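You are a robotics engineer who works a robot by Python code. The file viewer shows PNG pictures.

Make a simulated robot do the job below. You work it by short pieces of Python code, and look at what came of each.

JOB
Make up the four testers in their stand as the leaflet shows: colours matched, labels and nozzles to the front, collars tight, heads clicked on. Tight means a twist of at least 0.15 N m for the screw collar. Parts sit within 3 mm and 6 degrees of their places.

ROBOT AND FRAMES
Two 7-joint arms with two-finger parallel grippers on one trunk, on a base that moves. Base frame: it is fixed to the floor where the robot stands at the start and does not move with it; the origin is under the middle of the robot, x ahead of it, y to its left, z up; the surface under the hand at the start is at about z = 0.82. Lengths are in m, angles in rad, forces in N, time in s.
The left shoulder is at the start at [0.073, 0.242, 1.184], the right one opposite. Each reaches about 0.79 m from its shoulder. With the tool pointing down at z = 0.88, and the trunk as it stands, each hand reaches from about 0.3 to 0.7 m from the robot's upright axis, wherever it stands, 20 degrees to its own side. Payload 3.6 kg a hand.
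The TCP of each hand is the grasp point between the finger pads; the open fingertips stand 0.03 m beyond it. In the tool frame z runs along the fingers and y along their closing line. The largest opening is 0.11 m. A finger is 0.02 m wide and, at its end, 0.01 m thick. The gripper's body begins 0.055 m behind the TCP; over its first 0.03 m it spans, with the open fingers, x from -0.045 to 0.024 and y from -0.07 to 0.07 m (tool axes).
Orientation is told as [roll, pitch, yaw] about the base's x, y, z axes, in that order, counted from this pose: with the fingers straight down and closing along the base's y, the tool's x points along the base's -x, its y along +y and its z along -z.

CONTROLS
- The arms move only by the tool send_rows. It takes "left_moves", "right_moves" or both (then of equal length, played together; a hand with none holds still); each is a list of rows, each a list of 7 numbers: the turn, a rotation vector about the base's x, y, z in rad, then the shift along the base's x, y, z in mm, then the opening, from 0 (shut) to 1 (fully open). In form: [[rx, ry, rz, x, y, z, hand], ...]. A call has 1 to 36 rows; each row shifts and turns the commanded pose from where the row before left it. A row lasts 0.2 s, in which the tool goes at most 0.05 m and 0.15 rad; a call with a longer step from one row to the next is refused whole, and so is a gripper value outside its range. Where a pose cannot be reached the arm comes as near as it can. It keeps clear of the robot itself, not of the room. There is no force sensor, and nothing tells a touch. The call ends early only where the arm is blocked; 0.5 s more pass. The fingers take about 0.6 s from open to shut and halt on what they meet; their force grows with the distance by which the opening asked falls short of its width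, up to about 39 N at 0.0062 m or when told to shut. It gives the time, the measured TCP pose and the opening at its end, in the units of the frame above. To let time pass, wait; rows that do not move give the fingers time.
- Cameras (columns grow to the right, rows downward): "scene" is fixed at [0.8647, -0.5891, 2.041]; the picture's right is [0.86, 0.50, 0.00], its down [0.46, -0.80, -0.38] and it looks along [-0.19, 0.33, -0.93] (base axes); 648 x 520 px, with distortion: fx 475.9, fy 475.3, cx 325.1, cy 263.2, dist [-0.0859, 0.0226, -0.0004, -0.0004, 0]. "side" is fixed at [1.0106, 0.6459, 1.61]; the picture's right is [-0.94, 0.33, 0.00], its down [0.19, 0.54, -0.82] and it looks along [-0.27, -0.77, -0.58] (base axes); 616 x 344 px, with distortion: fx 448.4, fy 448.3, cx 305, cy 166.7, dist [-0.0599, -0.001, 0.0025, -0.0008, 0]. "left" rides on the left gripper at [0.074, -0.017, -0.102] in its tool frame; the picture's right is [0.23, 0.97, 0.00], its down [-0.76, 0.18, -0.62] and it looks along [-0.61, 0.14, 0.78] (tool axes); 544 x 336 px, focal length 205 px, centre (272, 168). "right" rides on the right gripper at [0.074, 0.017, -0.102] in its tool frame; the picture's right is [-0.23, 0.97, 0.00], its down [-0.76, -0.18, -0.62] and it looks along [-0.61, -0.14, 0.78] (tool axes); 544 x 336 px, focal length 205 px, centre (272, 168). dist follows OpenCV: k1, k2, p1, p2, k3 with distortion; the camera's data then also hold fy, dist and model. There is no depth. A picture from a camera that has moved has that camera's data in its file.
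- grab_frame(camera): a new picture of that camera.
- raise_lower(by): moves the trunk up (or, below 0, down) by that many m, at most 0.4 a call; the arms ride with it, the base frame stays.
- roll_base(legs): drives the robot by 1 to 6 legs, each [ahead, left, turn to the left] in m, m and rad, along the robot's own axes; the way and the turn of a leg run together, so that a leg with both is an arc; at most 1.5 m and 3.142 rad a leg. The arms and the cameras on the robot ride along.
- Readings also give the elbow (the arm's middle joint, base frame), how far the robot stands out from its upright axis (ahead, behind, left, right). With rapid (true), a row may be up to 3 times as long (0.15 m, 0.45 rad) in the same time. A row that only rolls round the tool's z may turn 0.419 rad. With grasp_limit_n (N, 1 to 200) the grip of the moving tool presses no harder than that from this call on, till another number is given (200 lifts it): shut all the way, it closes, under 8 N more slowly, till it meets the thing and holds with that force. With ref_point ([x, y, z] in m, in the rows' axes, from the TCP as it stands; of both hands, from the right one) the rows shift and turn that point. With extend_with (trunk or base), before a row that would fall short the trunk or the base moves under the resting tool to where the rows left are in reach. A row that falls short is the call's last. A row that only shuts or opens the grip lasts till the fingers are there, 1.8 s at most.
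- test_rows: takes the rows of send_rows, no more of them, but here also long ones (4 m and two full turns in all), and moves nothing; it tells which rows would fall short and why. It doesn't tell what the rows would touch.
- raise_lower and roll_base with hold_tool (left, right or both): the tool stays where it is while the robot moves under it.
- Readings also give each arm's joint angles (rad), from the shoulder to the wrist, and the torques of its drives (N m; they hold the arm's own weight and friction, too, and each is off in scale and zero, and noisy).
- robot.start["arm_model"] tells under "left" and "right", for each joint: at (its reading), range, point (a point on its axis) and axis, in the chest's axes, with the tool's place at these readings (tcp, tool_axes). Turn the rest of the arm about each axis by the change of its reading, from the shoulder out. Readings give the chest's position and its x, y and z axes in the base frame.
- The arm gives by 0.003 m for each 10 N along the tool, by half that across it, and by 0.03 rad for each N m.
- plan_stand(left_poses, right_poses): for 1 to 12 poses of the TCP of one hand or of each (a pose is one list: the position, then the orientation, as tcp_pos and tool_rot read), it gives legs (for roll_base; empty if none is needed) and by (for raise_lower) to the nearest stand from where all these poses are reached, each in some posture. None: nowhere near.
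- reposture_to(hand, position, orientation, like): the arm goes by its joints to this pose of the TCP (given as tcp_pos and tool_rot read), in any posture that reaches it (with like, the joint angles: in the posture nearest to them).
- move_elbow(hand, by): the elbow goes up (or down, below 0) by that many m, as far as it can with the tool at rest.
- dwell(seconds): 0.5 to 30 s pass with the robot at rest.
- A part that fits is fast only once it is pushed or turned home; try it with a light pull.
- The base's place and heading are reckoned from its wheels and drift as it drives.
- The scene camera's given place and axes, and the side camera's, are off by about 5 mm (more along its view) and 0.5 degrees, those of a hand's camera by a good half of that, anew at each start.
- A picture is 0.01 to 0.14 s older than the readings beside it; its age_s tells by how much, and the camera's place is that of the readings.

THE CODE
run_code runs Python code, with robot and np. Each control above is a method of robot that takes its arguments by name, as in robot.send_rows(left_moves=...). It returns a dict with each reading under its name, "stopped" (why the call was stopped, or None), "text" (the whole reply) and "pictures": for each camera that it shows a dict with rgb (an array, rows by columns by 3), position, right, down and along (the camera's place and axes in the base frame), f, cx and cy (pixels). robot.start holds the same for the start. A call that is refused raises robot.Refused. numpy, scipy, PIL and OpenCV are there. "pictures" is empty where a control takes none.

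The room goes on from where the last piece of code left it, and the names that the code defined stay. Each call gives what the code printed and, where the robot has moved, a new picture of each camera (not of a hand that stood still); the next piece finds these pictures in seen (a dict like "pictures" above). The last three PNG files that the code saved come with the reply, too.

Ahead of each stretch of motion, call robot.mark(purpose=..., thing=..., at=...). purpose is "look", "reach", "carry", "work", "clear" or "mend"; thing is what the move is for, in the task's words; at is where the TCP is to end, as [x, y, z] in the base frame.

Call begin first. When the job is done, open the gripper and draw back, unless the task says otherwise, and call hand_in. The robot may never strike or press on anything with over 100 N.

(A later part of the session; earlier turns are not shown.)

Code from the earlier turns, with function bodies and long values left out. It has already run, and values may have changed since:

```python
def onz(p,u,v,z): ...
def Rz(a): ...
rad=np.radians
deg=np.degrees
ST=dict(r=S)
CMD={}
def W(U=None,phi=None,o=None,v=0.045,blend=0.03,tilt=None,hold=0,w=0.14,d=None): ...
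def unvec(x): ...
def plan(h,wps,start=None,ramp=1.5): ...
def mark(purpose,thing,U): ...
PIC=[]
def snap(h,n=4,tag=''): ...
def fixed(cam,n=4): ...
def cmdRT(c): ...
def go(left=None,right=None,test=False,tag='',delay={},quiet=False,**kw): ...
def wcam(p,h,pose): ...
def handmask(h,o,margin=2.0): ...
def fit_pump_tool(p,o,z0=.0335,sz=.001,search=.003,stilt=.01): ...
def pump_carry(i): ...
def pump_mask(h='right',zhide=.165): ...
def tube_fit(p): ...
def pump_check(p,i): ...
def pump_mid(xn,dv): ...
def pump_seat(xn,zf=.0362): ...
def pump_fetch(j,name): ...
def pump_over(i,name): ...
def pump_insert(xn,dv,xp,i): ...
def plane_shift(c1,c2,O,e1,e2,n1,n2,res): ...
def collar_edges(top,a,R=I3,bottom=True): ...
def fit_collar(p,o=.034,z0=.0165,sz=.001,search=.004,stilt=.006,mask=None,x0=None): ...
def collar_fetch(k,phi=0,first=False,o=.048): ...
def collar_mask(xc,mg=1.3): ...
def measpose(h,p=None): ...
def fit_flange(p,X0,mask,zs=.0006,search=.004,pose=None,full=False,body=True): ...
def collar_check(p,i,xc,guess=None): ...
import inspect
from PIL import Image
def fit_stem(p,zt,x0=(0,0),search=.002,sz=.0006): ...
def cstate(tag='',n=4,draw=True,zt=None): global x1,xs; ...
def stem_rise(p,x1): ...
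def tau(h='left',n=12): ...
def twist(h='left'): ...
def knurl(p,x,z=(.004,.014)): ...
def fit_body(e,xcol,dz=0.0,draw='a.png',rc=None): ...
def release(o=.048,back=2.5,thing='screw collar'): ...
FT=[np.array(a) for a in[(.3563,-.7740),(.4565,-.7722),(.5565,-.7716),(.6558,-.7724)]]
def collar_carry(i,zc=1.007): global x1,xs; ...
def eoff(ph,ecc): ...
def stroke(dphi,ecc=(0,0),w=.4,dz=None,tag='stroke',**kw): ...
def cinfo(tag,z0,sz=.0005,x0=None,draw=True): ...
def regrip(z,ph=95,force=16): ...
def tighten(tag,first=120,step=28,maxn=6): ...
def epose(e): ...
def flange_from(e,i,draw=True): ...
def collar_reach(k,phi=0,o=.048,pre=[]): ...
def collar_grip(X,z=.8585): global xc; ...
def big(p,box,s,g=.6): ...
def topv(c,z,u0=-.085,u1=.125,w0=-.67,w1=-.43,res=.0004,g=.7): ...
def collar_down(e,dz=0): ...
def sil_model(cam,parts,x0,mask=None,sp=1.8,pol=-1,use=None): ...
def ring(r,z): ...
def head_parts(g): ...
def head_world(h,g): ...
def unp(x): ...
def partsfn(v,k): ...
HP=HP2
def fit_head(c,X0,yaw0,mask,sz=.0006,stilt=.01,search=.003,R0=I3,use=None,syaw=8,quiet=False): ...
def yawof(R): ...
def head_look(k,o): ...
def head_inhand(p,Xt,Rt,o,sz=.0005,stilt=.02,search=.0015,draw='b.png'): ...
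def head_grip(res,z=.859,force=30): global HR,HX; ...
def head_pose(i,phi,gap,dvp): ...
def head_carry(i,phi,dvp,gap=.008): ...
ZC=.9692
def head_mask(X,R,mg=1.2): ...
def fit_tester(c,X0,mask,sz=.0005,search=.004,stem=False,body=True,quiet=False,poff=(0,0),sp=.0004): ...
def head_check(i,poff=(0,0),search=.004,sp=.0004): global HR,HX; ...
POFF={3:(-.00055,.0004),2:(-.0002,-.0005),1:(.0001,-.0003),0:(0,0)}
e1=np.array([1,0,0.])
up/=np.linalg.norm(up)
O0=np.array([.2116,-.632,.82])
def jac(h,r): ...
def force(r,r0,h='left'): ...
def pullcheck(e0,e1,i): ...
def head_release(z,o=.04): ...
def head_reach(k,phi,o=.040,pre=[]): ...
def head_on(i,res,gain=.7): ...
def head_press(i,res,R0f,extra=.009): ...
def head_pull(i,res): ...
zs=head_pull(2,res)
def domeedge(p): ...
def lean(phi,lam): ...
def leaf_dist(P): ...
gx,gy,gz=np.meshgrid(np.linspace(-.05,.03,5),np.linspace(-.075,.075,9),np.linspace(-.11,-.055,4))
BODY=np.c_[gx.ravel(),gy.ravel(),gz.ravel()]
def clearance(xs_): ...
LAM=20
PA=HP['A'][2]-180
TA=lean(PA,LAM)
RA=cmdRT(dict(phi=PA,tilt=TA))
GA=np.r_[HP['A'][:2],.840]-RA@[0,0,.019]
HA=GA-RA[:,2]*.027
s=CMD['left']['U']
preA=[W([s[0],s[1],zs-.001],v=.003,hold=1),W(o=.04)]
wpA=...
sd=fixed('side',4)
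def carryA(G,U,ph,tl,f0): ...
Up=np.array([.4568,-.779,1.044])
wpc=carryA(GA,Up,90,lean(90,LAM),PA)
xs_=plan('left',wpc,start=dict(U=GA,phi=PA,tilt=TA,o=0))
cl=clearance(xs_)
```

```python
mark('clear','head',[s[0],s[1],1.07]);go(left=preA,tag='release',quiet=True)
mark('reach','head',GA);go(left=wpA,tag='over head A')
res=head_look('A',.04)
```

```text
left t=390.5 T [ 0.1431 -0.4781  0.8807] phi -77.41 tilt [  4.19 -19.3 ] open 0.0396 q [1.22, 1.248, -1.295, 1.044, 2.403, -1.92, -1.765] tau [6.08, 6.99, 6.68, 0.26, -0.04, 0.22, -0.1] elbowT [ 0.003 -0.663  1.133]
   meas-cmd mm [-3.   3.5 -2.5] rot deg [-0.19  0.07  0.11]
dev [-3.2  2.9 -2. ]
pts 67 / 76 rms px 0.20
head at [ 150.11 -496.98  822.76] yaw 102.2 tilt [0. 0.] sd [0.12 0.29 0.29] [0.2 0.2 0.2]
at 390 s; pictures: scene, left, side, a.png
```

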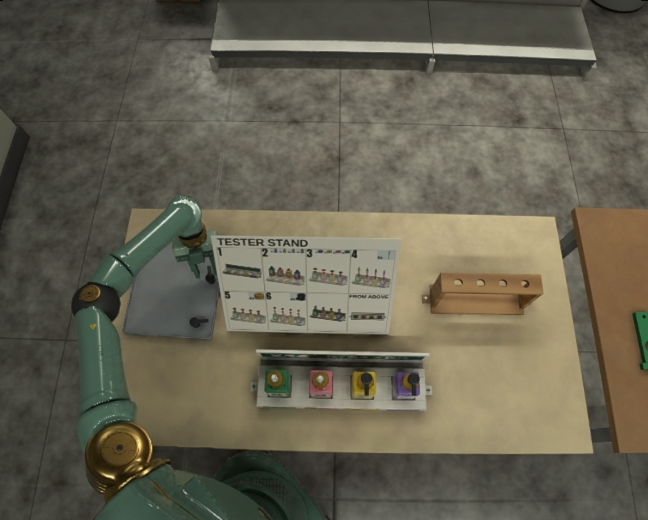

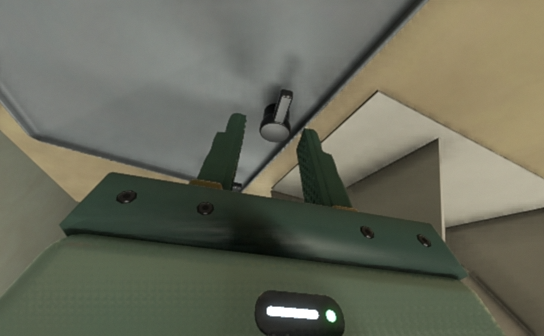

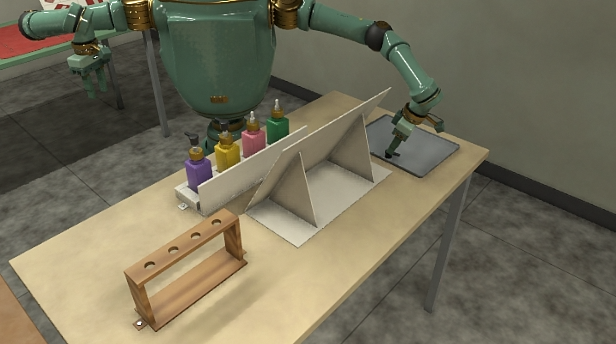

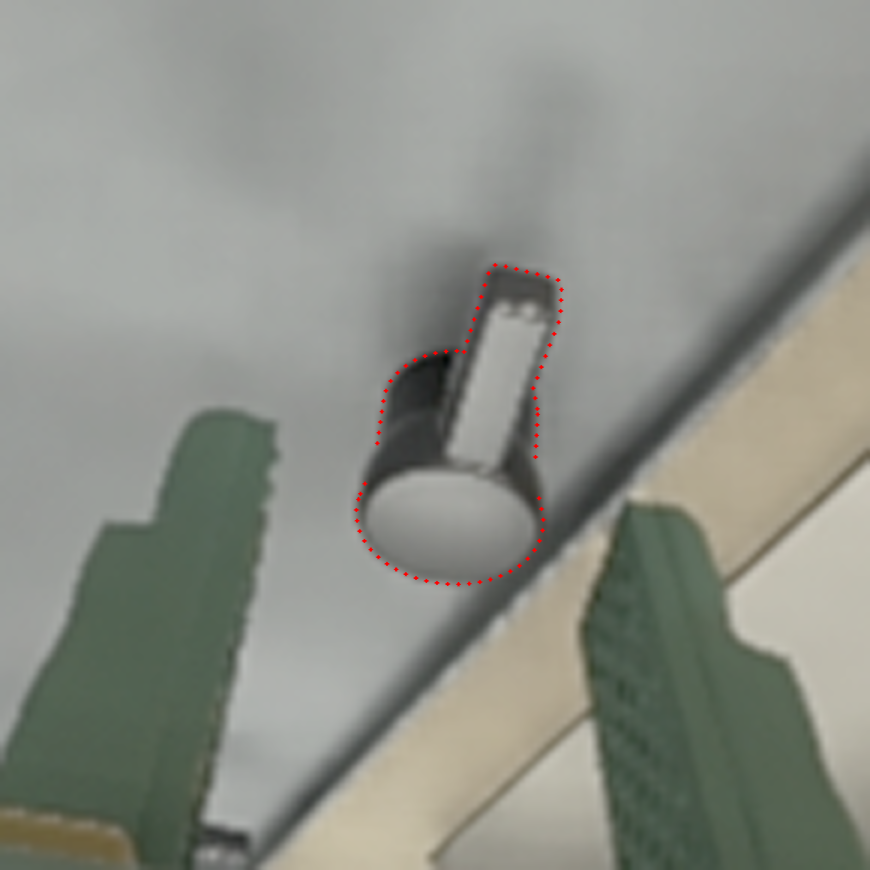

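```python
c=wcam(PIC[-1]['p'],'left',epose(PIC[-1]))
Image.fromarray(topv(c,.828,u0=.10,u1=.24,w0=-.56,w1=-.42,res=.0002)).save('a.png')
X,yw,dv=res;G=np.r_[X[:2],.8405]-RA@[0,0,.0195]
for o in(.04,.034):
    print(o,np.round([G+RA@[x,y,.03] for x in(-.01,.01) for y in(o/2,o/2+.0105)],4))
```

```text
0.04 [[ 0.1724 -0.5054  0.8341]
 [ 0.1827 -0.5031  0.8341]
 [ 0.1684 -0.487   0.8272]
 [ 0.1786 -0.4847  0.8272]]
0.034 [[ 0.1695 -0.506   0.8341]
 [ 0.1798 -0.5037  0.8341]
 [ 0.1655 -0.4877  0.8272]
 [ 0.1757 -0.4854  0.8272]]
at 390 s; pictures: a.png
```

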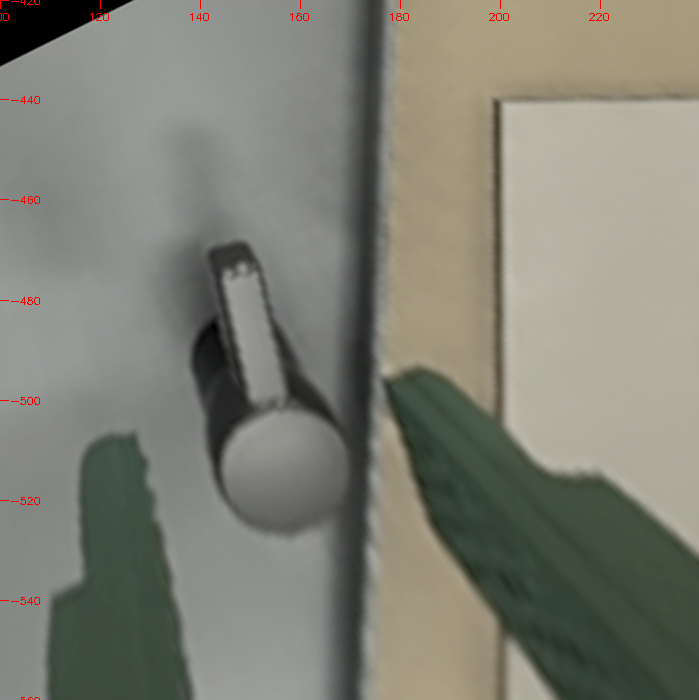

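```python
ims=[];es=[[e for e in PIC if e['tag']==t][-1] for t in('over head A','over head D','over head C','over collar_b','over collar_d')]
for e in es:
    c=wcam(e['p'],'left',epose(e));print(e['tag'],np.round(c['position'],4));ims.append(topv(c,.828,u0=.15,u1=.20,w0=-.62,w1=-.42,res=.0002))
Image.fromarray(np.hstack(ims)).save('a.png')
```

```text
over head A [ 0.1048 -0.3839  0.9516]
over head D [-0.0729 -0.5556  0.9829]
over head C [-0.0265 -0.5466  0.9838]
over collar_b [ 0.0529 -0.5777  0.9894]
over collar_d [-0.0242 -0.6227  0.9867]
at 390 s; pictures: a.png
```

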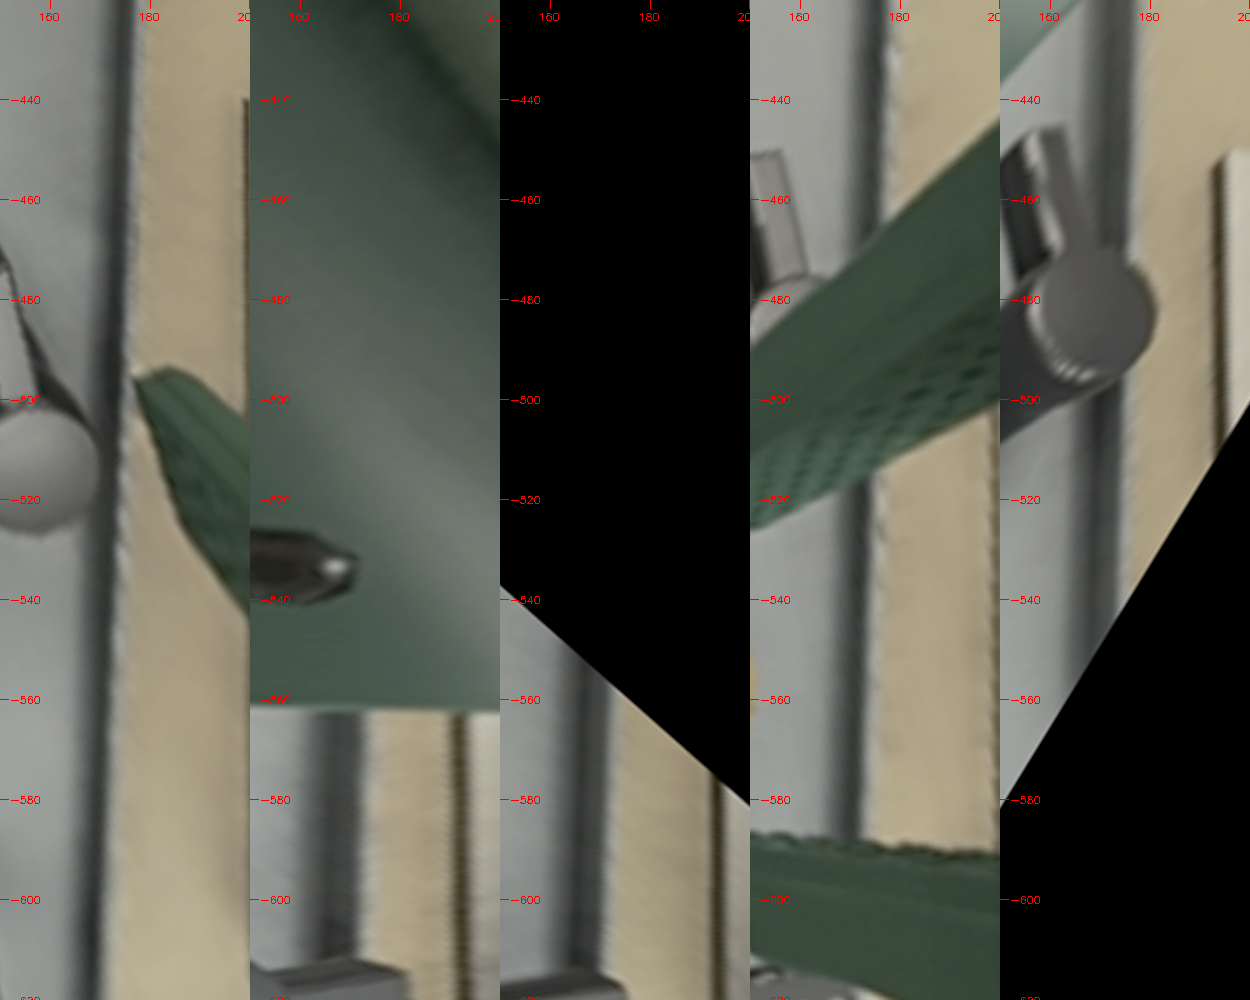

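```python
G=np.r_[X[:2],.840]-RA@[0,0,.0243];Gc=G-dv*.5;print(G,Gc)
mark('reach','head',Gc)
go(left=[W(Gc,o=.036,v=.008,blend=-1)],tag='at head A')
res2=head_look('A',.036);t,R=epose(PIC[-1]);print('TCP - wanted',np.round((t-G)*1000,1),'cap in tool',np.round(R.T@(np.r_[res2[0][:2],res2[0][2]+.0175]-t)*1000,1))
```

```text
[ 0.1483 -0.4889  0.8628] [ 0.1499 -0.4903  0.8638]
left t=391.7 T [ 0.1487 -0.4905  0.8629] phi -77.35 tilt [  4.2  -19.25] open 0.0366 q [1.173, 1.25, -1.297, 1.086, 2.374, -1.84, -1.778] tau [4.61, 6.34, 5.99, 0.76, 0.03, 0.16, -0.17] elbowT [ 0.002 -0.668  1.129]
   meas-cmd mm [-1.2 -0.1 -0.9] rot deg [-0.13  0.08  0.17]
dev [-1.3  0.8 -0.4]
pts 75 / 84 rms px 0.21
head at [ 150.43 -497.79  823.04] yaw 102.4 tilt [0.1 0.1] sd [0.1  0.25 0.22] [0.1 0.2 0.2]
TCP - wanted [ 0.3 -0.6  0.5] cap in tool [-0.2  0.  24.4]
at 392 s; pictures: scene, left, side, a.png
```

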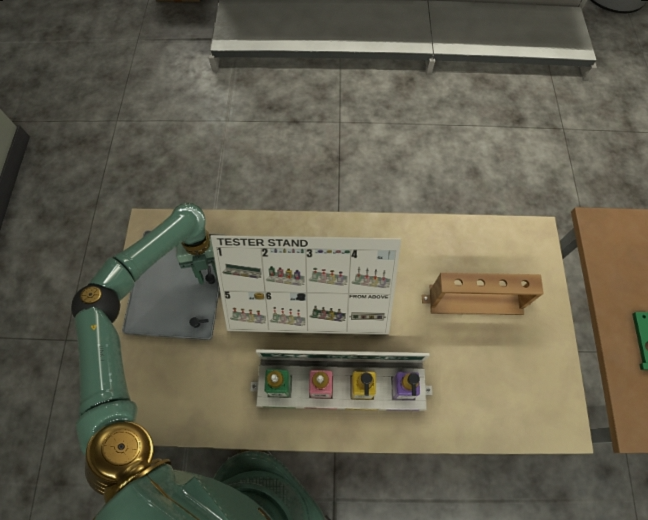

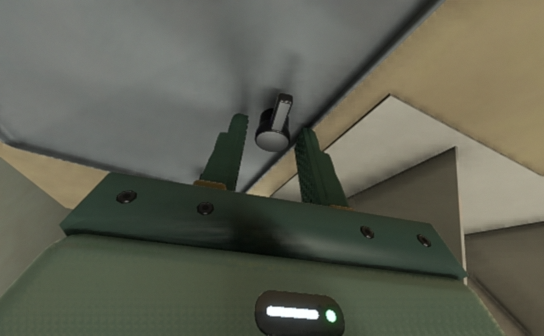

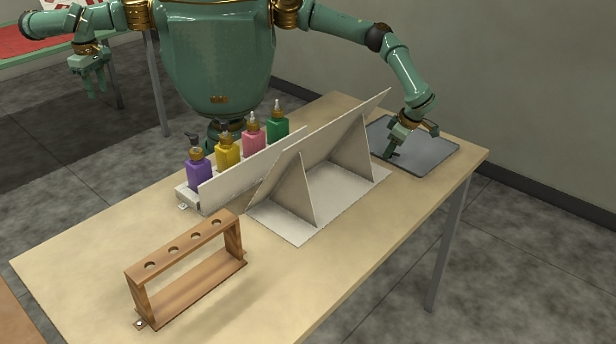

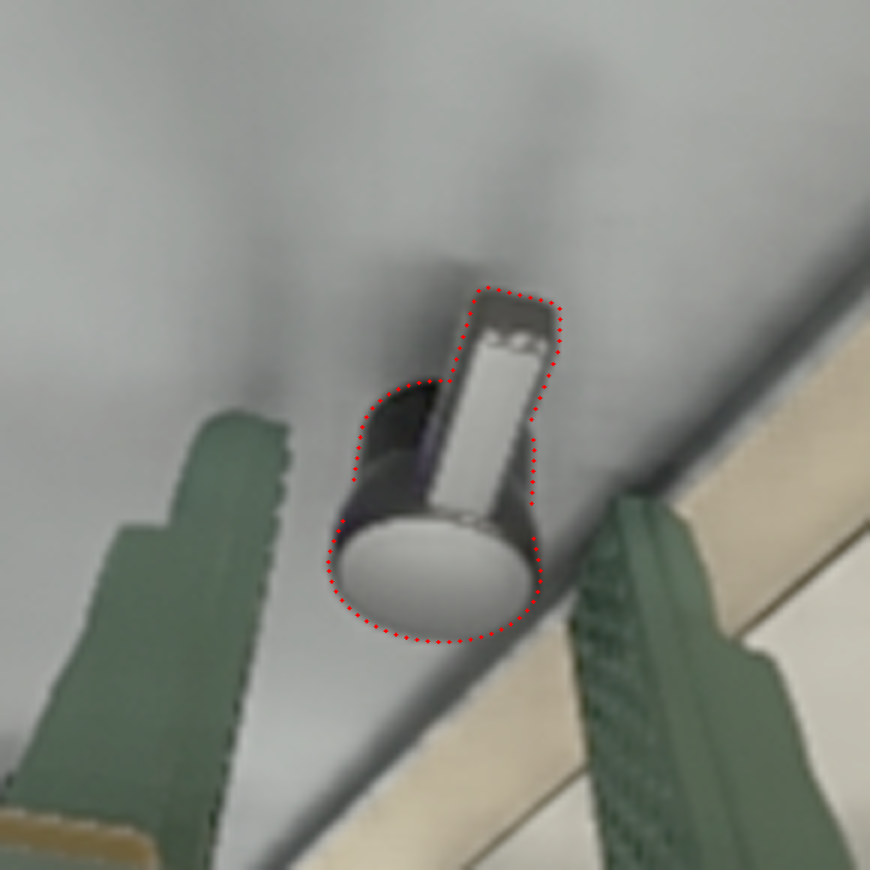

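```python
go(left=[W(o=0)],tag='grip head A',grasp_limit_n=34)
p=snap('left',tag='grip head A');t,R=epose(PIC[-1]);print('dev',np.round((t-CMD['left']['U'])*1000,1))
Xt=R.T@(res2[0]-t);Xt[1]=0;HX,HR,M=head_inhand(p,Xt,R.T@Rz(rad(res2[1])),ST['r']['left_opening'])
print('in world: yaw %.1f'%yawof(R@HR),'axis tilt',np.round(deg((R@HR)[:2,2]),1),t+R@HX)
```

```text
left t=392.7 T [ 0.1493 -0.4901  0.8631] phi -77.41 tilt [  4.35 -19.21] open 0.0231 q [1.171, 1.253, -1.295, 1.093, 2.372, -1.836, -1.775] tau [4.95, 7.14, 6.14, 0.09, -0.04, 0.17, -0.11] elbowT [ 0.    -0.671  1.128]
   meas-cmd mm [-0.6  0.2 -0.7] rot deg [-0.1  -0.08  0.17]
dev [-0.7  0.6 -0.7]
pts 64 / 69 rms px 0.22
head at [ 6.34  0.16 40.73] yaw 0.1 tilt [ 0.1 -0.1] sd [0.19 0.08 0.3 ] [0.5 0.7 0.2]
in world: yaw 102.5 axis tilt [0.1 0.1] [ 0.1511 -0.4975  0.8226]
at 393 s; pictures: scene, left, side, b.png
```

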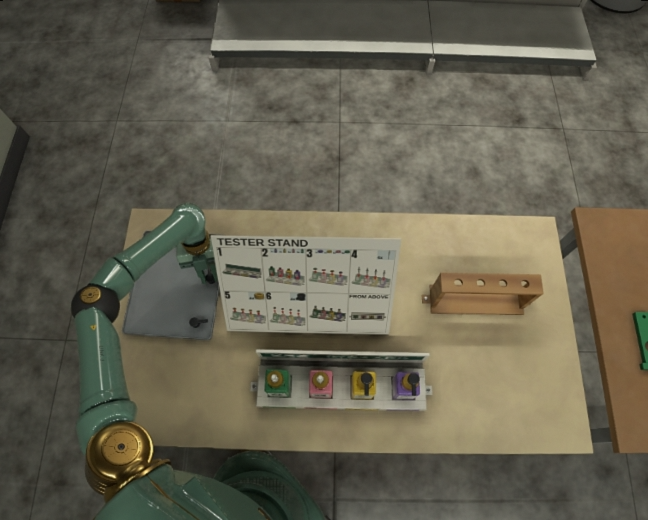

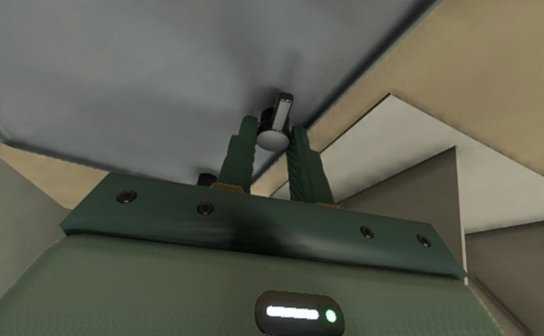

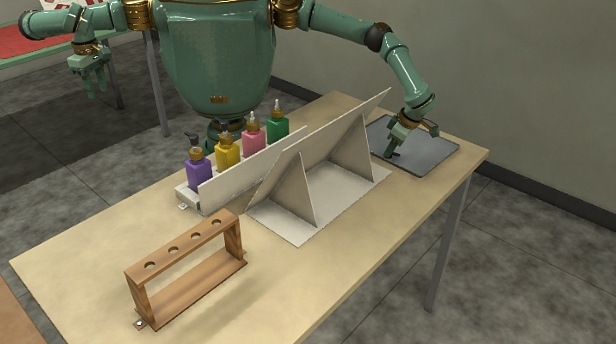

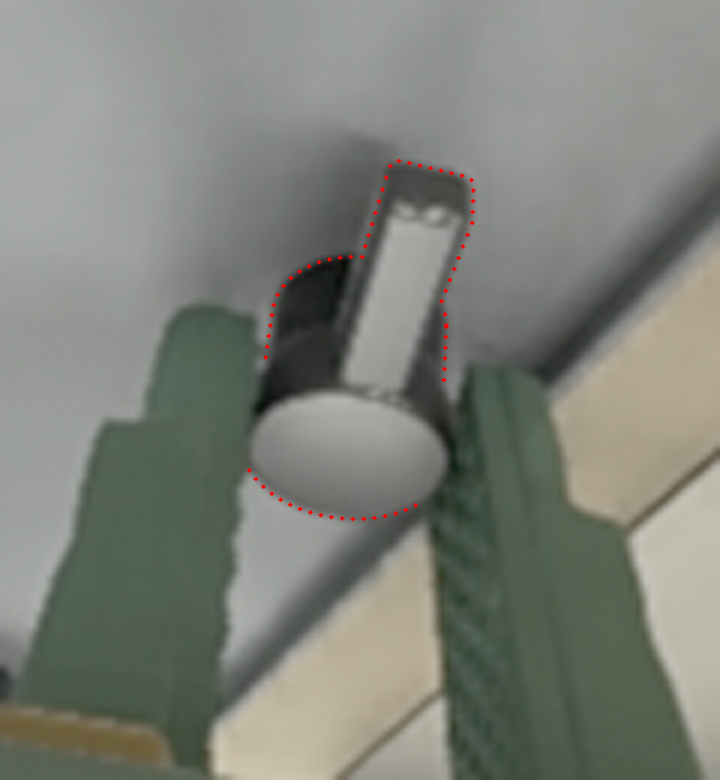

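```python
for e in[e for e in PIC if e['tag'] in('head over 2','head near 2','head near 3','collar over 2')]:
    c=wcam(e['p'],'left',epose(e));print(e['tag'],end=' ');x,M=fit_tester(c,np.r_[FT[1],ZC],handmask('left',e['r']['left_opening']+.002))
FT[1]=np.array([.4571,-.7724])
U,ph,tl=head_pose(1,90,.007,np.array([-.0012,.001,.0012]));print(U,ph,deg(tl))
wpc=carryA(CMD['left']['U'],U,ph,tl,CMD['left']['phi'])
cl=clearance(plan('left',wpc));print('min clearance',cl.min(0))
if cl.min()>.03 and go(left=wpc+[W(d=[0,0,-.028])],test=True):
    mark('carry','head',U-[0,0,.019]);go(left=wpc,tag='head over 1')
    p=snap('left',tag='head over 1');res=head_check(1,POFF[1])
```

```text
collar over 2 pts 89 / 109 rms px 0.29
collar [ 0.4583 -0.7728  0.9695] pump off [-0.06 -0.12] yaw 0.4 sd [0.25 0.13 0.3  0.17 0.12] 0.4
head near 3 pts 102 / 113 rms px 0.28
collar [ 0.4582 -0.7724  0.9696] pump off [ 0.16 -0.2 ] yaw 0.5 sd [0.4  0.14 0.34 0.21 0.11] 0.5
head over 2 pts 103 / 114 rms px 0.27
collar [ 0.4575 -0.7736  0.97  ] pump off [-0.23  0.19] yaw 0.5 sd [0.14 0.12 0.28 0.11 0.11] 0.4
head near 2 pts 102 / 113 rms px 0.26
collar [ 0.458  -0.7733  0.9696] pump off [-0.11  0.11] yaw 0.2 sd [0.13 0.12 0.28 0.11 0.11] 0.4
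[ 0.4586 -0.7813  1.048 ] 90.10052275267381 [19.9048  0.1477  0.    ]
min clearance [0.0345 0.0456 0.1413 0.06  ]
31 rows; every row is in reach
left t=398.8 T [ 0.4585 -0.7801  1.0467] phi 89.95 tilt [-0.04 19.43] open 0.0231 q [2.122, 0.483, -1.852, 2.093, 2.204, -1.906, 2.96] tau [7.78, -0.88, 7.51, -2.75, -0.23, -0.03, -0.16] elbowT [ 0.235 -0.675  1.287]
   meas-cmd mm [-0.   1.2 -1.3] rot deg [-0.08 -0.06 -0.15]
pts 68 / 69 rms px 0.18
head at [ 6.41  0.21 41.03] yaw 0.3 tilt [-0.1  0.1] sd [0.15 0.07 0.22] [0.4 0.5 0.2]
pts 92 / 96 rms px 0.25
collar [ 0.4569 -0.7716  0.9695] pump off [-0.35 -0.4 ] yaw -0.1 sd [0.05 0.17 0.27 0.14 0.33] 0.3
dev [-0.7  1.6 -1. ] stem top - head bottom mm [-0.97 -0.17 -4.51] nozzle yaw -89.8 head tilt [0.  0.2]
at 399 s; pictures: scene, left, side, a.png
```

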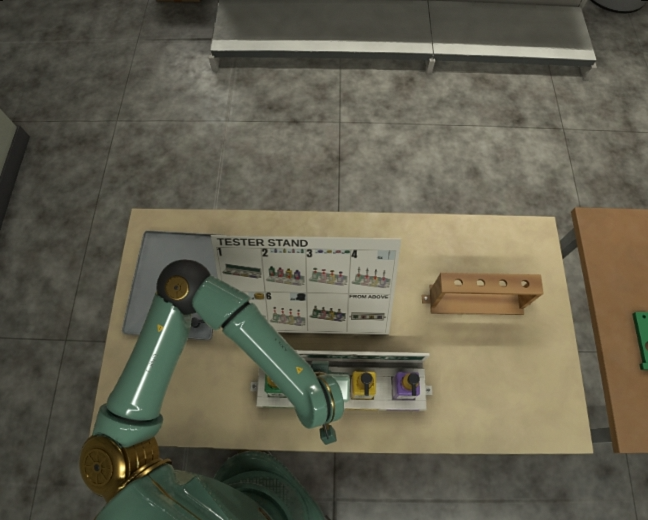

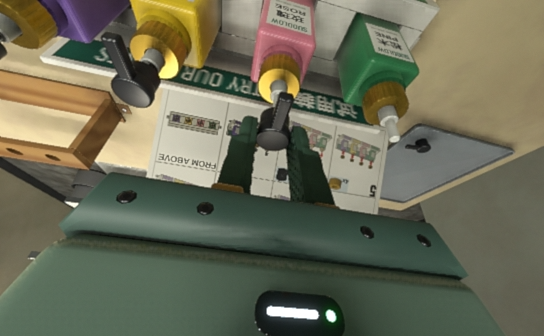

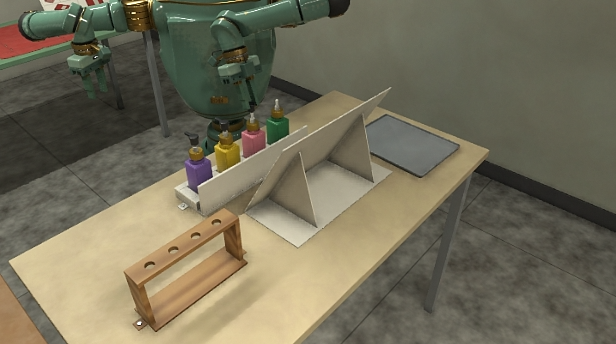

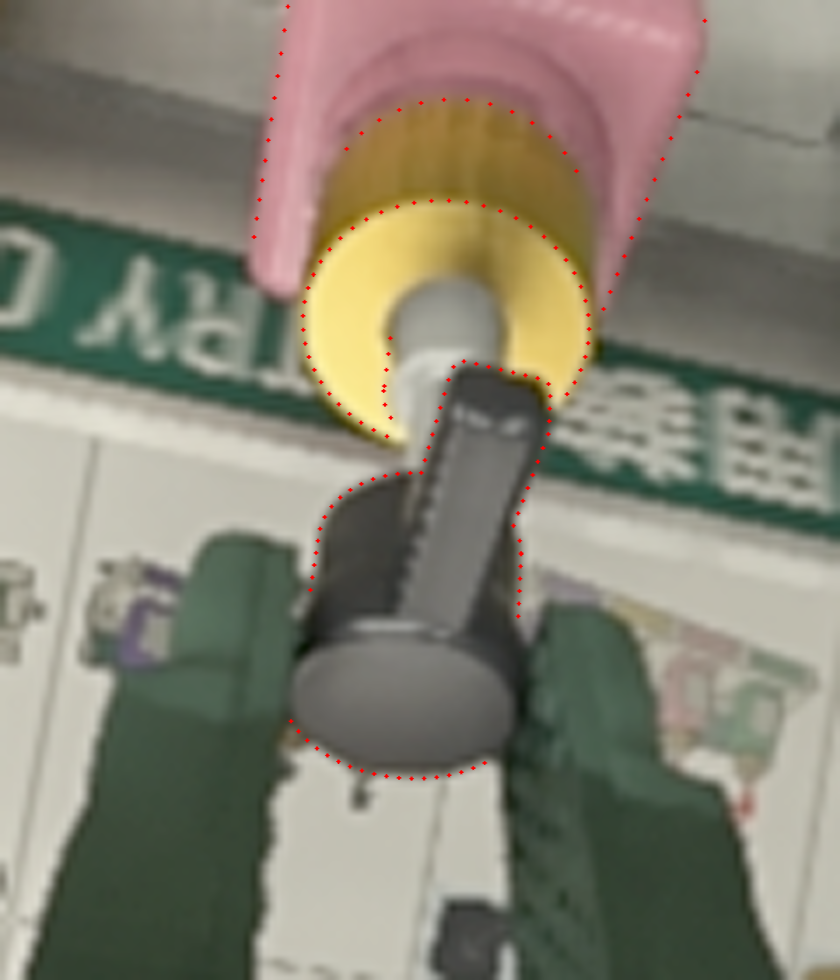

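```python
POFF[1]=(-.0002,-.0001);FT[1]=res[1][:2]-POFF[1]
U=CMD['left']['U']+[-.0005,.0004,-.0027];mark('carry','head',U-[0,0,.014])
go(left=[W(U,v=.002,hold=1)],tag='head near 1')
p=snap('left',tag='head near 1');res=head_check(1,POFF[1],search=.002,sp=.0002)
```

```text
left t=399.8 T [ 0.4574 -0.7803  1.044 ] phi 90.01 tilt [-0.18 19.32] open 0.0231 q [2.164, 0.473, -1.897, 2.096, 2.194, -1.847, 2.934] tau [7.69, -0.82, 6.71, -2.32, -0.38, 0.04, -0.06] elbowT [ 0.233 -0.678  1.297]
   meas-cmd mm [-0.7  0.6 -1.3] rot deg [-0.2   0.05 -0.05]
pts 69 / 70 rms px 0.22
head at [ 6.42  0.17 40.88] yaw 0.2 tilt [-0.2  0. ] sd [0.15 0.07 0.23] [0.4 0.5 0.2]
pts 94 / 96 rms px 0.23
collar [ 0.4572 -0.7726  0.9693] pump off [-0.39 -0.22] yaw -0.1 sd [0.04 0.16 0.25 0.12 0.19] 0.3
dev [-0.5  0.4 -0.9] stem top - head bottom mm [-0.41 -0.09 -2.2 ] nozzle yaw -89.8 head tilt [0.3 0.2]
at 400 s; pictures: scene, side, a.png
```

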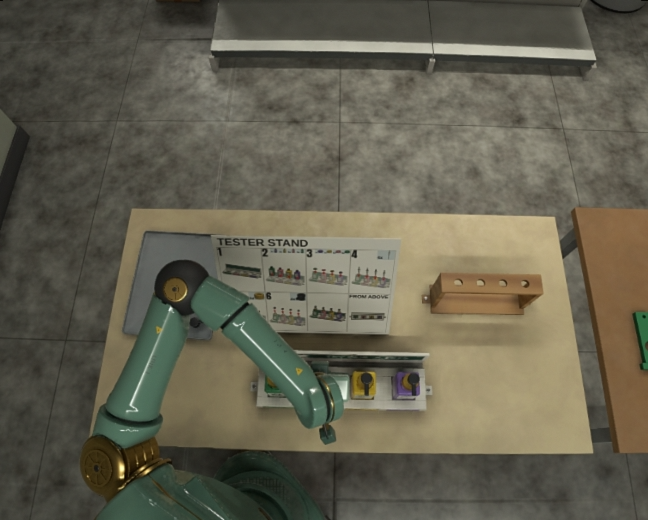

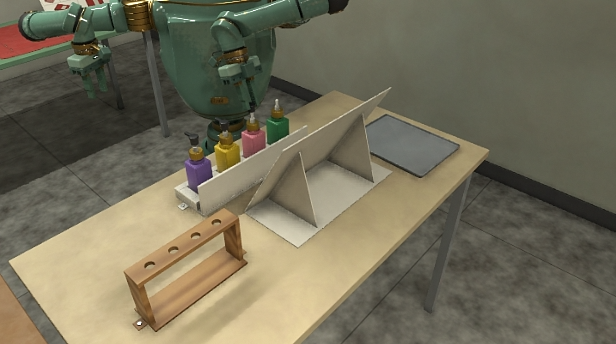

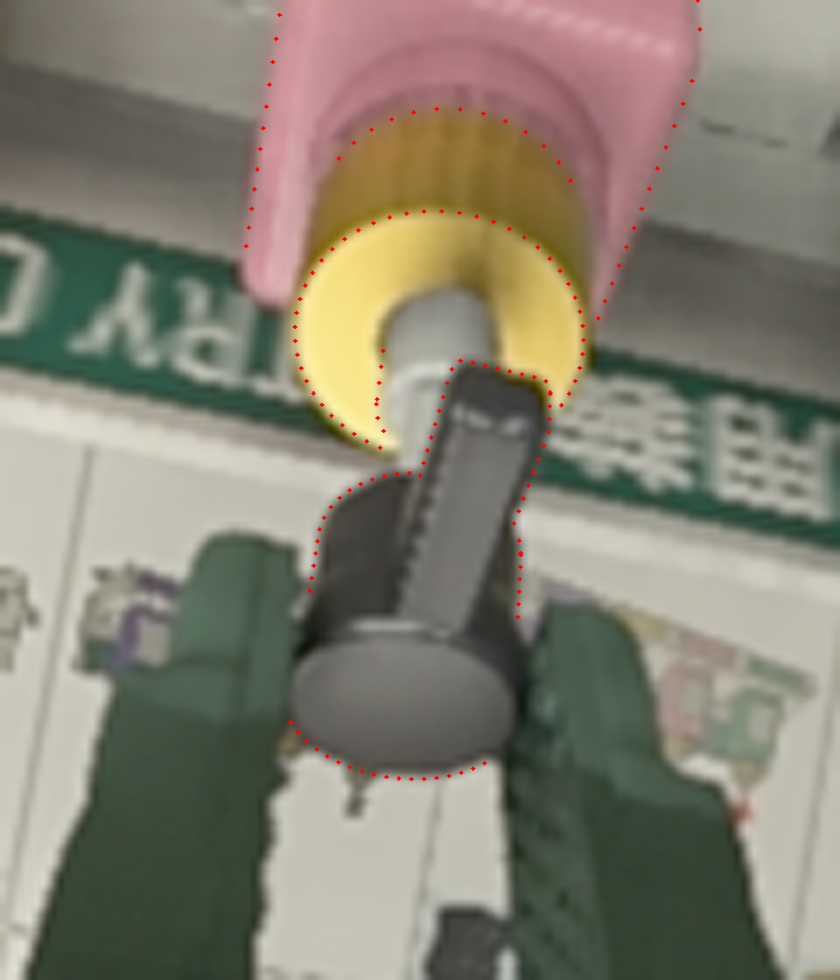

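```python
R0f=ST['r'];res=head_on(1,res,gain=.5);print('force',np.round(force(ST['r'],R0f),1))
if res[0][2]>.003: res=head_press(1,res,R0f,extra=.008)
```

```text
left t=400.9 T [ 0.458  -0.78    1.0405] phi 89.95 tilt [ 0.02 19.92] open 0.0231 q [2.157, 0.468, -1.904, 2.098, 2.178, -1.843, 2.939] tau [5.45, -2.3, 3.82, -1.6, 0.0, 0.64, -0.03] elbowT [ 0.232 -0.679  1.298]
   meas-cmd mm [0.2 0.9 2.9] rot deg [ 0.43 -0.11 -0.17]
pts 63 / 70 rms px 0.20
head at [ 6.54  0.22 40.91] yaw 0.6 tilt [0.1 0.2] sd [0.15 0.07 0.23] [0.4 0.5 0.2]
pts 93 / 95 rms px 0.22
collar [ 0.4577 -0.7718  0.9693] pump off [-0.45 -0.2 ] yaw -0.1 sd [0.04 0.16 0.25 0.12 0.19] 0.3
dev [0.2 0.5 3.6] stem top - head bottom mm [-0.49  0.47  0.95] nozzle yaw -89.5 head tilt [-0.2 -0.1]
force [ 0.7 -0.6 -8.6]
at 401 s; pictures: scene, left, side, a.png
```

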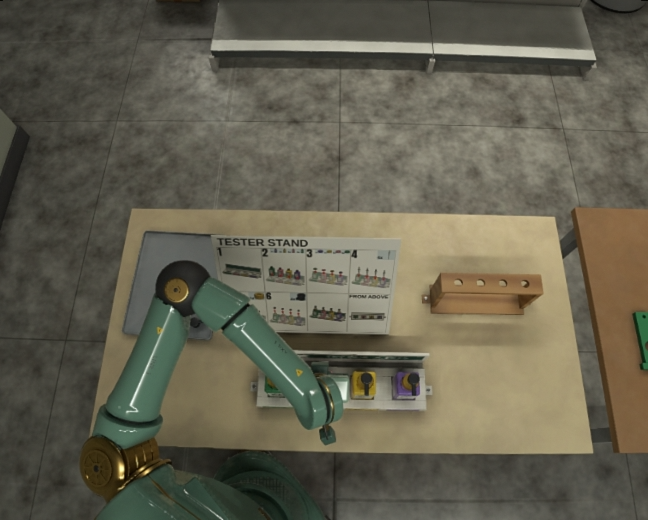

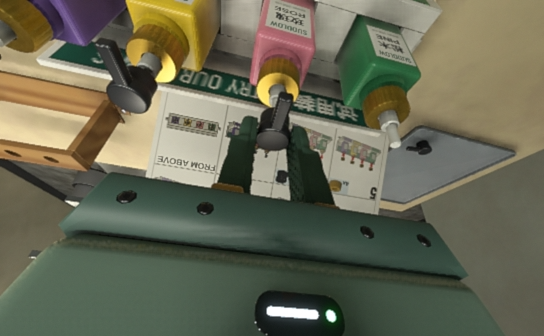

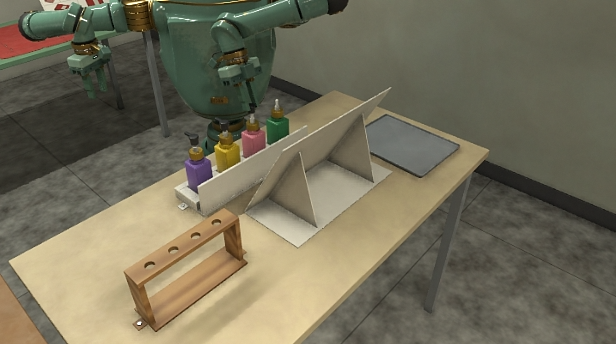

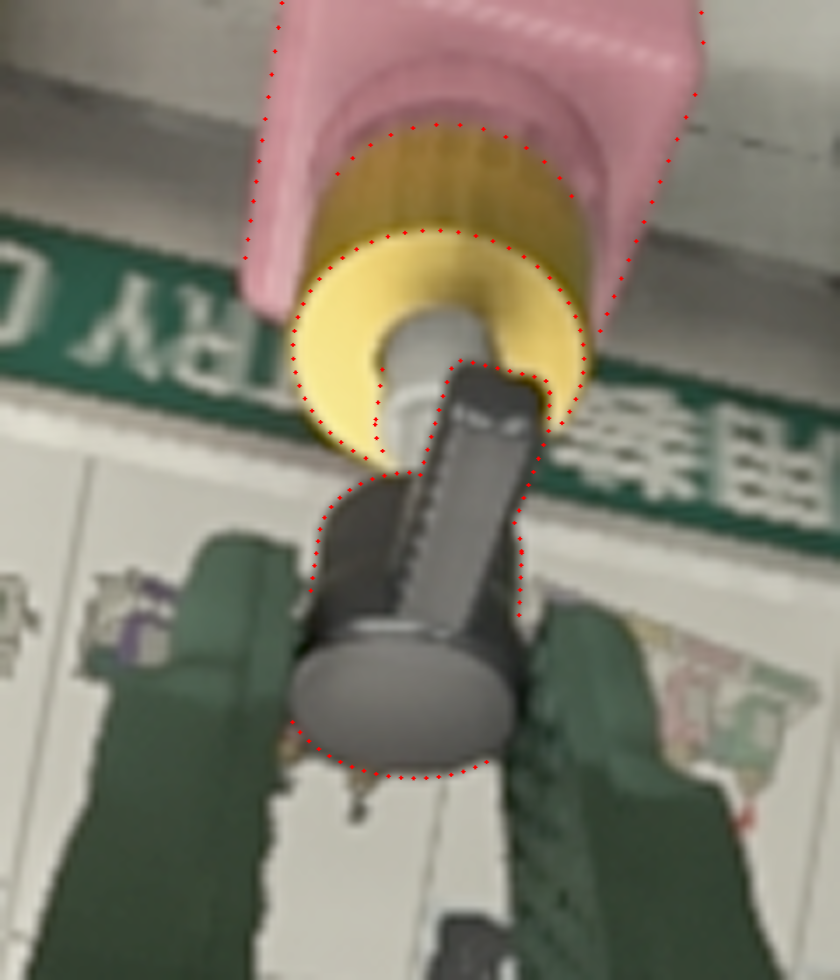

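```python
s=CMD['left']['U'];U=s+[-.0006,.0009,.0058];mark('mend','head',U-[0,0,.012])
go(left=[W(s+[0,0,.0058],v=.004,blend=.0005),W(U,v=.001,hold=1)],tag='head lift 1')
p=snap('left',tag='head lift 1');res=head_check(1,POFF[1],search=.002,sp=.0002);print('force',np.round(force(ST['r'],R0f),1))
```

```text
left t=402.0 T [ 0.4566 -0.7785  1.044 ] phi 90.13 tilt [-0.04 19.48] open 0.0231 q [2.164, 0.478, -1.901, 2.101, 2.189, -1.843, 2.93] tau [8.25, -1.57, 7.08, -2.76, -0.3, -0.01, -0.1] elbowT [ 0.232 -0.678  1.296]
   meas-cmd mm [-0.7  1.6  0.6] rot deg [-0.02 -0.11  0.01]
pts 66 / 70 rms px 0.20
head at [ 6.42  0.21 40.95] yaw 0.4 tilt [-0.  0.] sd [0.15 0.07 0.23] [0.4 0.5 0.2]
pts 91 / 95 rms px 0.23
collar [ 0.4573 -0.7714  0.9695] pump off [-0.53 -0.21] yaw 0.3 sd [0.04 0.16 0.25 0.12 0.19] 0.3
dev [-1.   1.4  0.3] stem top - head bottom mm [ 0.78 -0.84 -1.34] nozzle yaw -89.6 head tilt [-0.   0.1]
force [-0.3 -0.6  1.8]
at 402 s; pictures: scene, side, a.png
```

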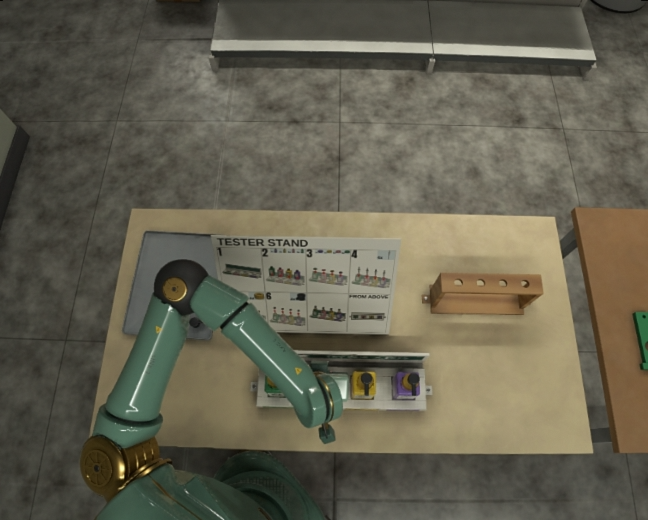

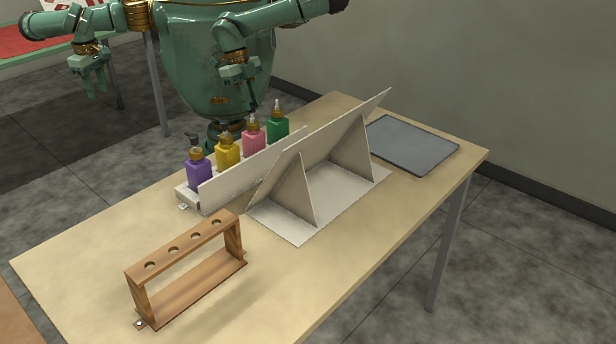

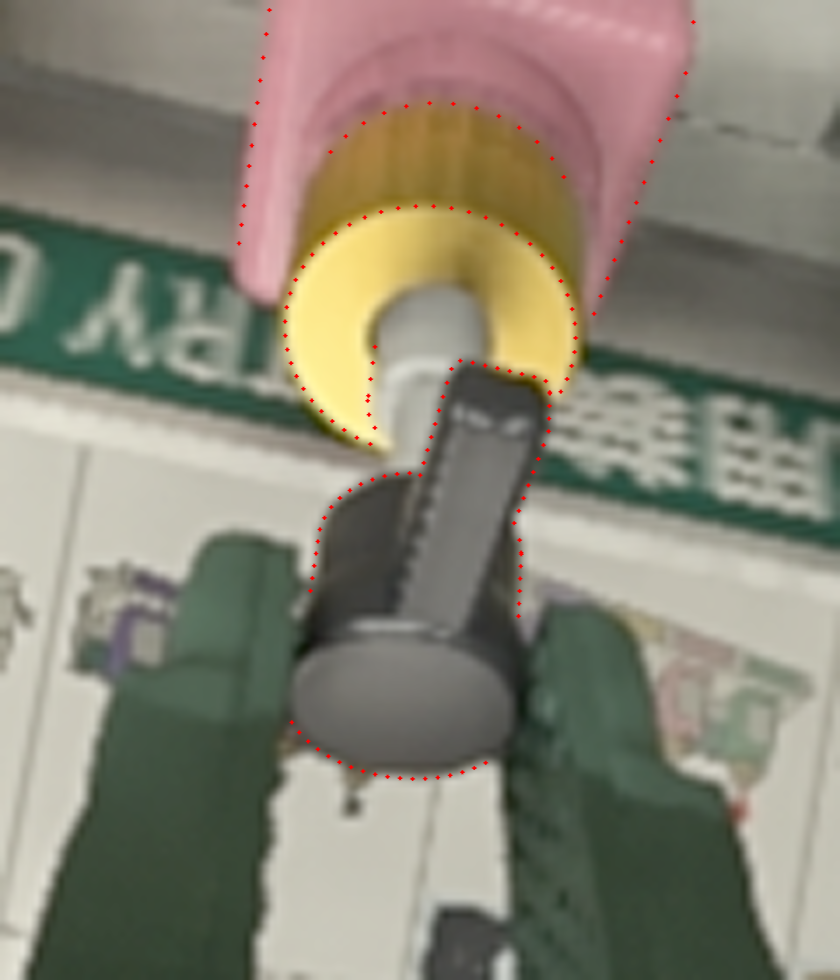

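```python
s=CMD['left']['U'];U=s+[.0002,-.0004,0];mark('carry','head',U-[0,0,.013])
go(left=[W(U-[0,0,.0006],v=.001,blend=.0002),W(U-[0,0,.0058],v=.002,blend=-1)],tag='head on 1b')
p=snap('left',tag='head on 1b');res=head_check(1,POFF[1],search=.002,sp=.0002);print('force',np.round(force(ST['r'],R0f),1))
```

```text
left t=403.4 T [ 0.4553 -0.7802  1.0393] phi 90.13 tilt [-0.04 19.54] open 0.0231 q [2.154, 0.475, -1.908, 2.105, 2.173, -1.836, 2.937] tau [7.21, -1.07, 6.26, -1.8, -0.22, 0.27, -0.08] elbowT [ 0.234 -0.674  1.294]
   meas-cmd mm [-2.1  0.2  1.7] rot deg [ 0.03 -0.11  0.01]
pts 63 / 69 rms px 0.20
head at [ 6.58  0.19 40.87] yaw 0.5 tilt [0.1 0.3] sd [0.15 0.07 0.23] [0.4 0.5 0.2]
pts 91 / 95 rms px 0.23
collar [ 0.4565 -0.7727  0.9699] pump off [-0.53 -0.24] yaw 0.1 sd [0.04 0.16 0.25 0.12 0.19] 0.3
dev [-1.6  0.8  1.5] stem top - head bottom mm [ 0.33 -1.01  3.64] nozzle yaw -89.5 head tilt [-0.1  0.2]
force [ 0.  -0.8 -1.6]
at 403 s; pictures: scene, left, side, a.png
```

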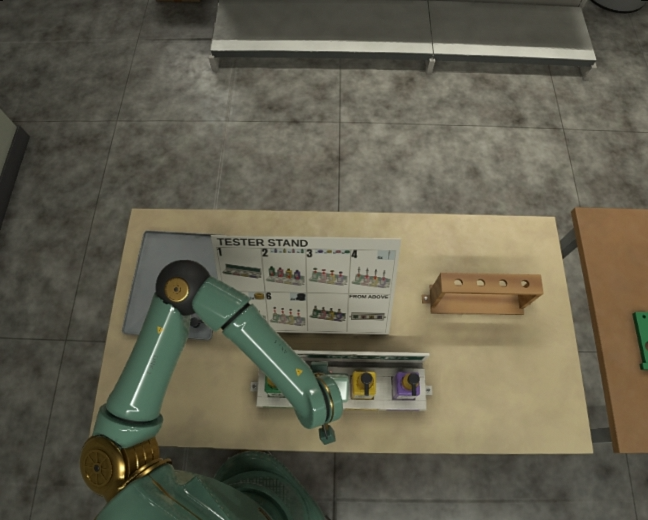

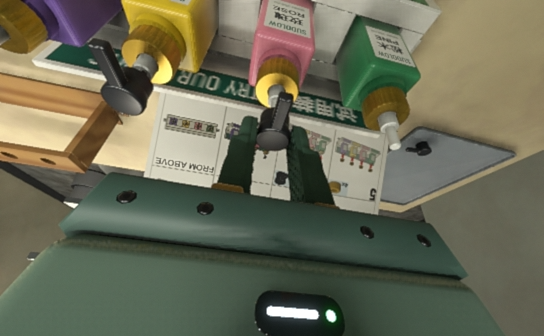

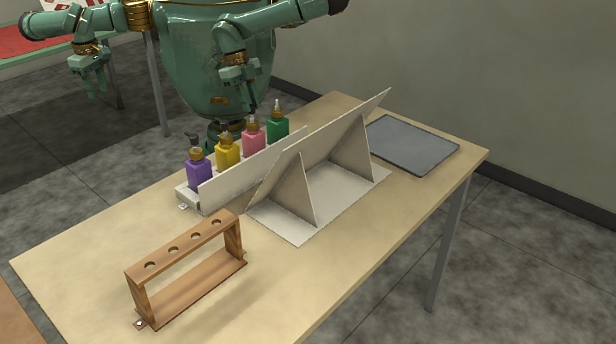

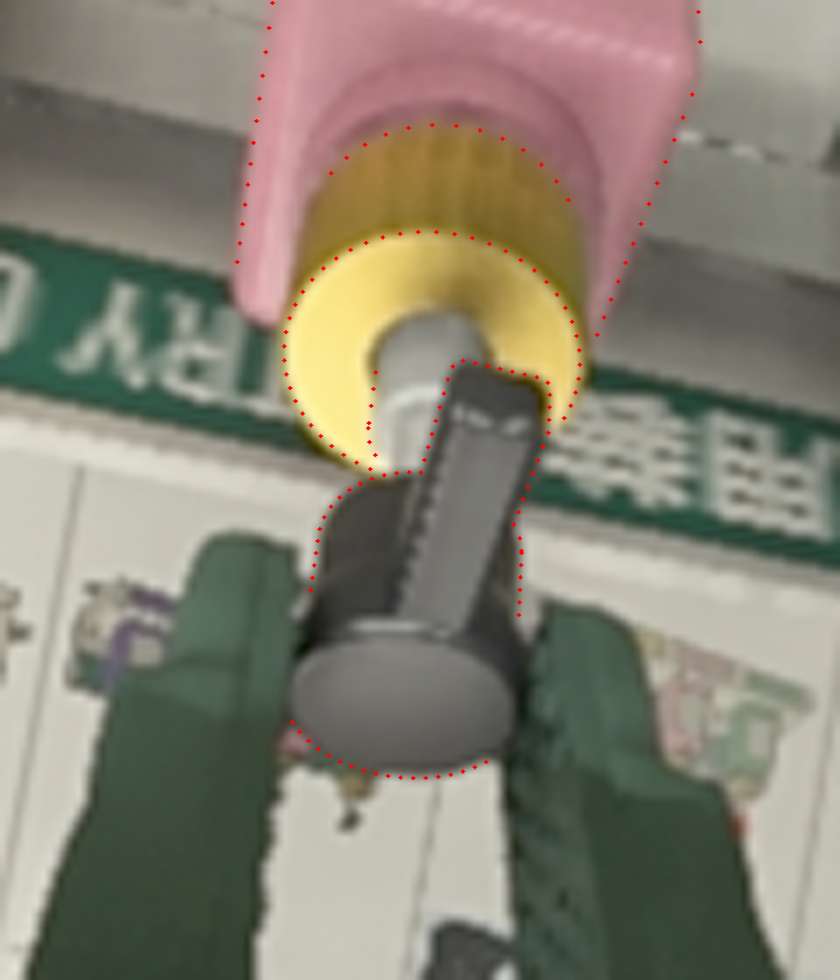

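```python
s=CMD['left']['U'];mark('work','head',s-[0,0,.008])
go(left=[W(s-[0,0,.005],v=.002,blend=-1)],tag='head in 1',grasp_limit_n=38)
p=snap('left',tag='head in 1');res=head_check(1,POFF[1],search=.002,sp=.0002);F=force(ST['r'],R0f);print('force',np.round(F,1))
if res[0][2]>.005: res=head_press(1,res,R0f,extra=.008)
```

```text
left t=404.5 T [ 0.4574 -0.7799  1.0353] phi 89.90 tilt [ 0.04 19.7 ] open 0.0229 q [2.147, 0.471, -1.911, 2.101, 2.161, -1.833, 2.937] tau [5.72, -1.13, 5.03, -2.46, -0.19, 0.41, -0.16] elbowT [ 0.236 -0.678  1.294]
   meas-cmd mm [-0.1  0.6  2.7] rot deg [ 0.21 -0.11 -0.22]
pts 65 / 70 rms px 0.21
head at [ 6.5   0.19 40.87] yaw 0.4 tilt [-0.1  0.1] sd [0.15 0.07 0.23] [0.4 0.5 0.2]
pts 91 / 94 rms px 0.23
collar [ 0.4572 -0.773   0.9695] pump off [-0.48 -0.16] yaw 0.2 sd [0.04 0.16 0.24 0.11 0.2 ] 0.3
dev [-0.6  0.4  3.2] stem top - head bottom mm [ 0.13 -1.02  6.46] nozzle yaw -89.7 head tilt [ 0.1 -0.1]
force [ 0.8  0.2 -6.4]
left t=405.8 T [ 0.4572 -0.7806  1.0311] phi 90.01 tilt [ 0.17 20.08] open 0.0229 q [2.135, 0.466, -1.92, 2.105, 2.138, -1.827, 2.946] tau [2.55, -2.92, 1.44, -0.93, 0.09, 1.16, -0.07] elbowT [ 0.235 -0.68   1.289]
   meas-cmd mm [-0.2 -0.1  8.9] rot deg [ 0.61 -0.27 -0.17]
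pts 64 / 70 rms px 0.19
head at [ 6.42  0.26 40.97] yaw 0.5 tilt [-0.  0.] sd [0.15 0.07 0.23] [0.4 0.5 0.2]
pts 90 / 92 rms px 0.19
collar [ 0.4575 -0.7731  0.9697] pump off [-0.49 -0.13] yaw -0.4 sd [0.04 0.15 0.22 0.13 0.2 ] 0.3
dev [-0.6  0.1  8.4] stem top - head bottom mm [ 0.28 -1.17 11.85] nozzle yaw -89.7 head tilt [-0.2 -0.5]
force [  2.5  -0.1 -18.1]
at 406 s; pictures: scene, left, side, a.png
```

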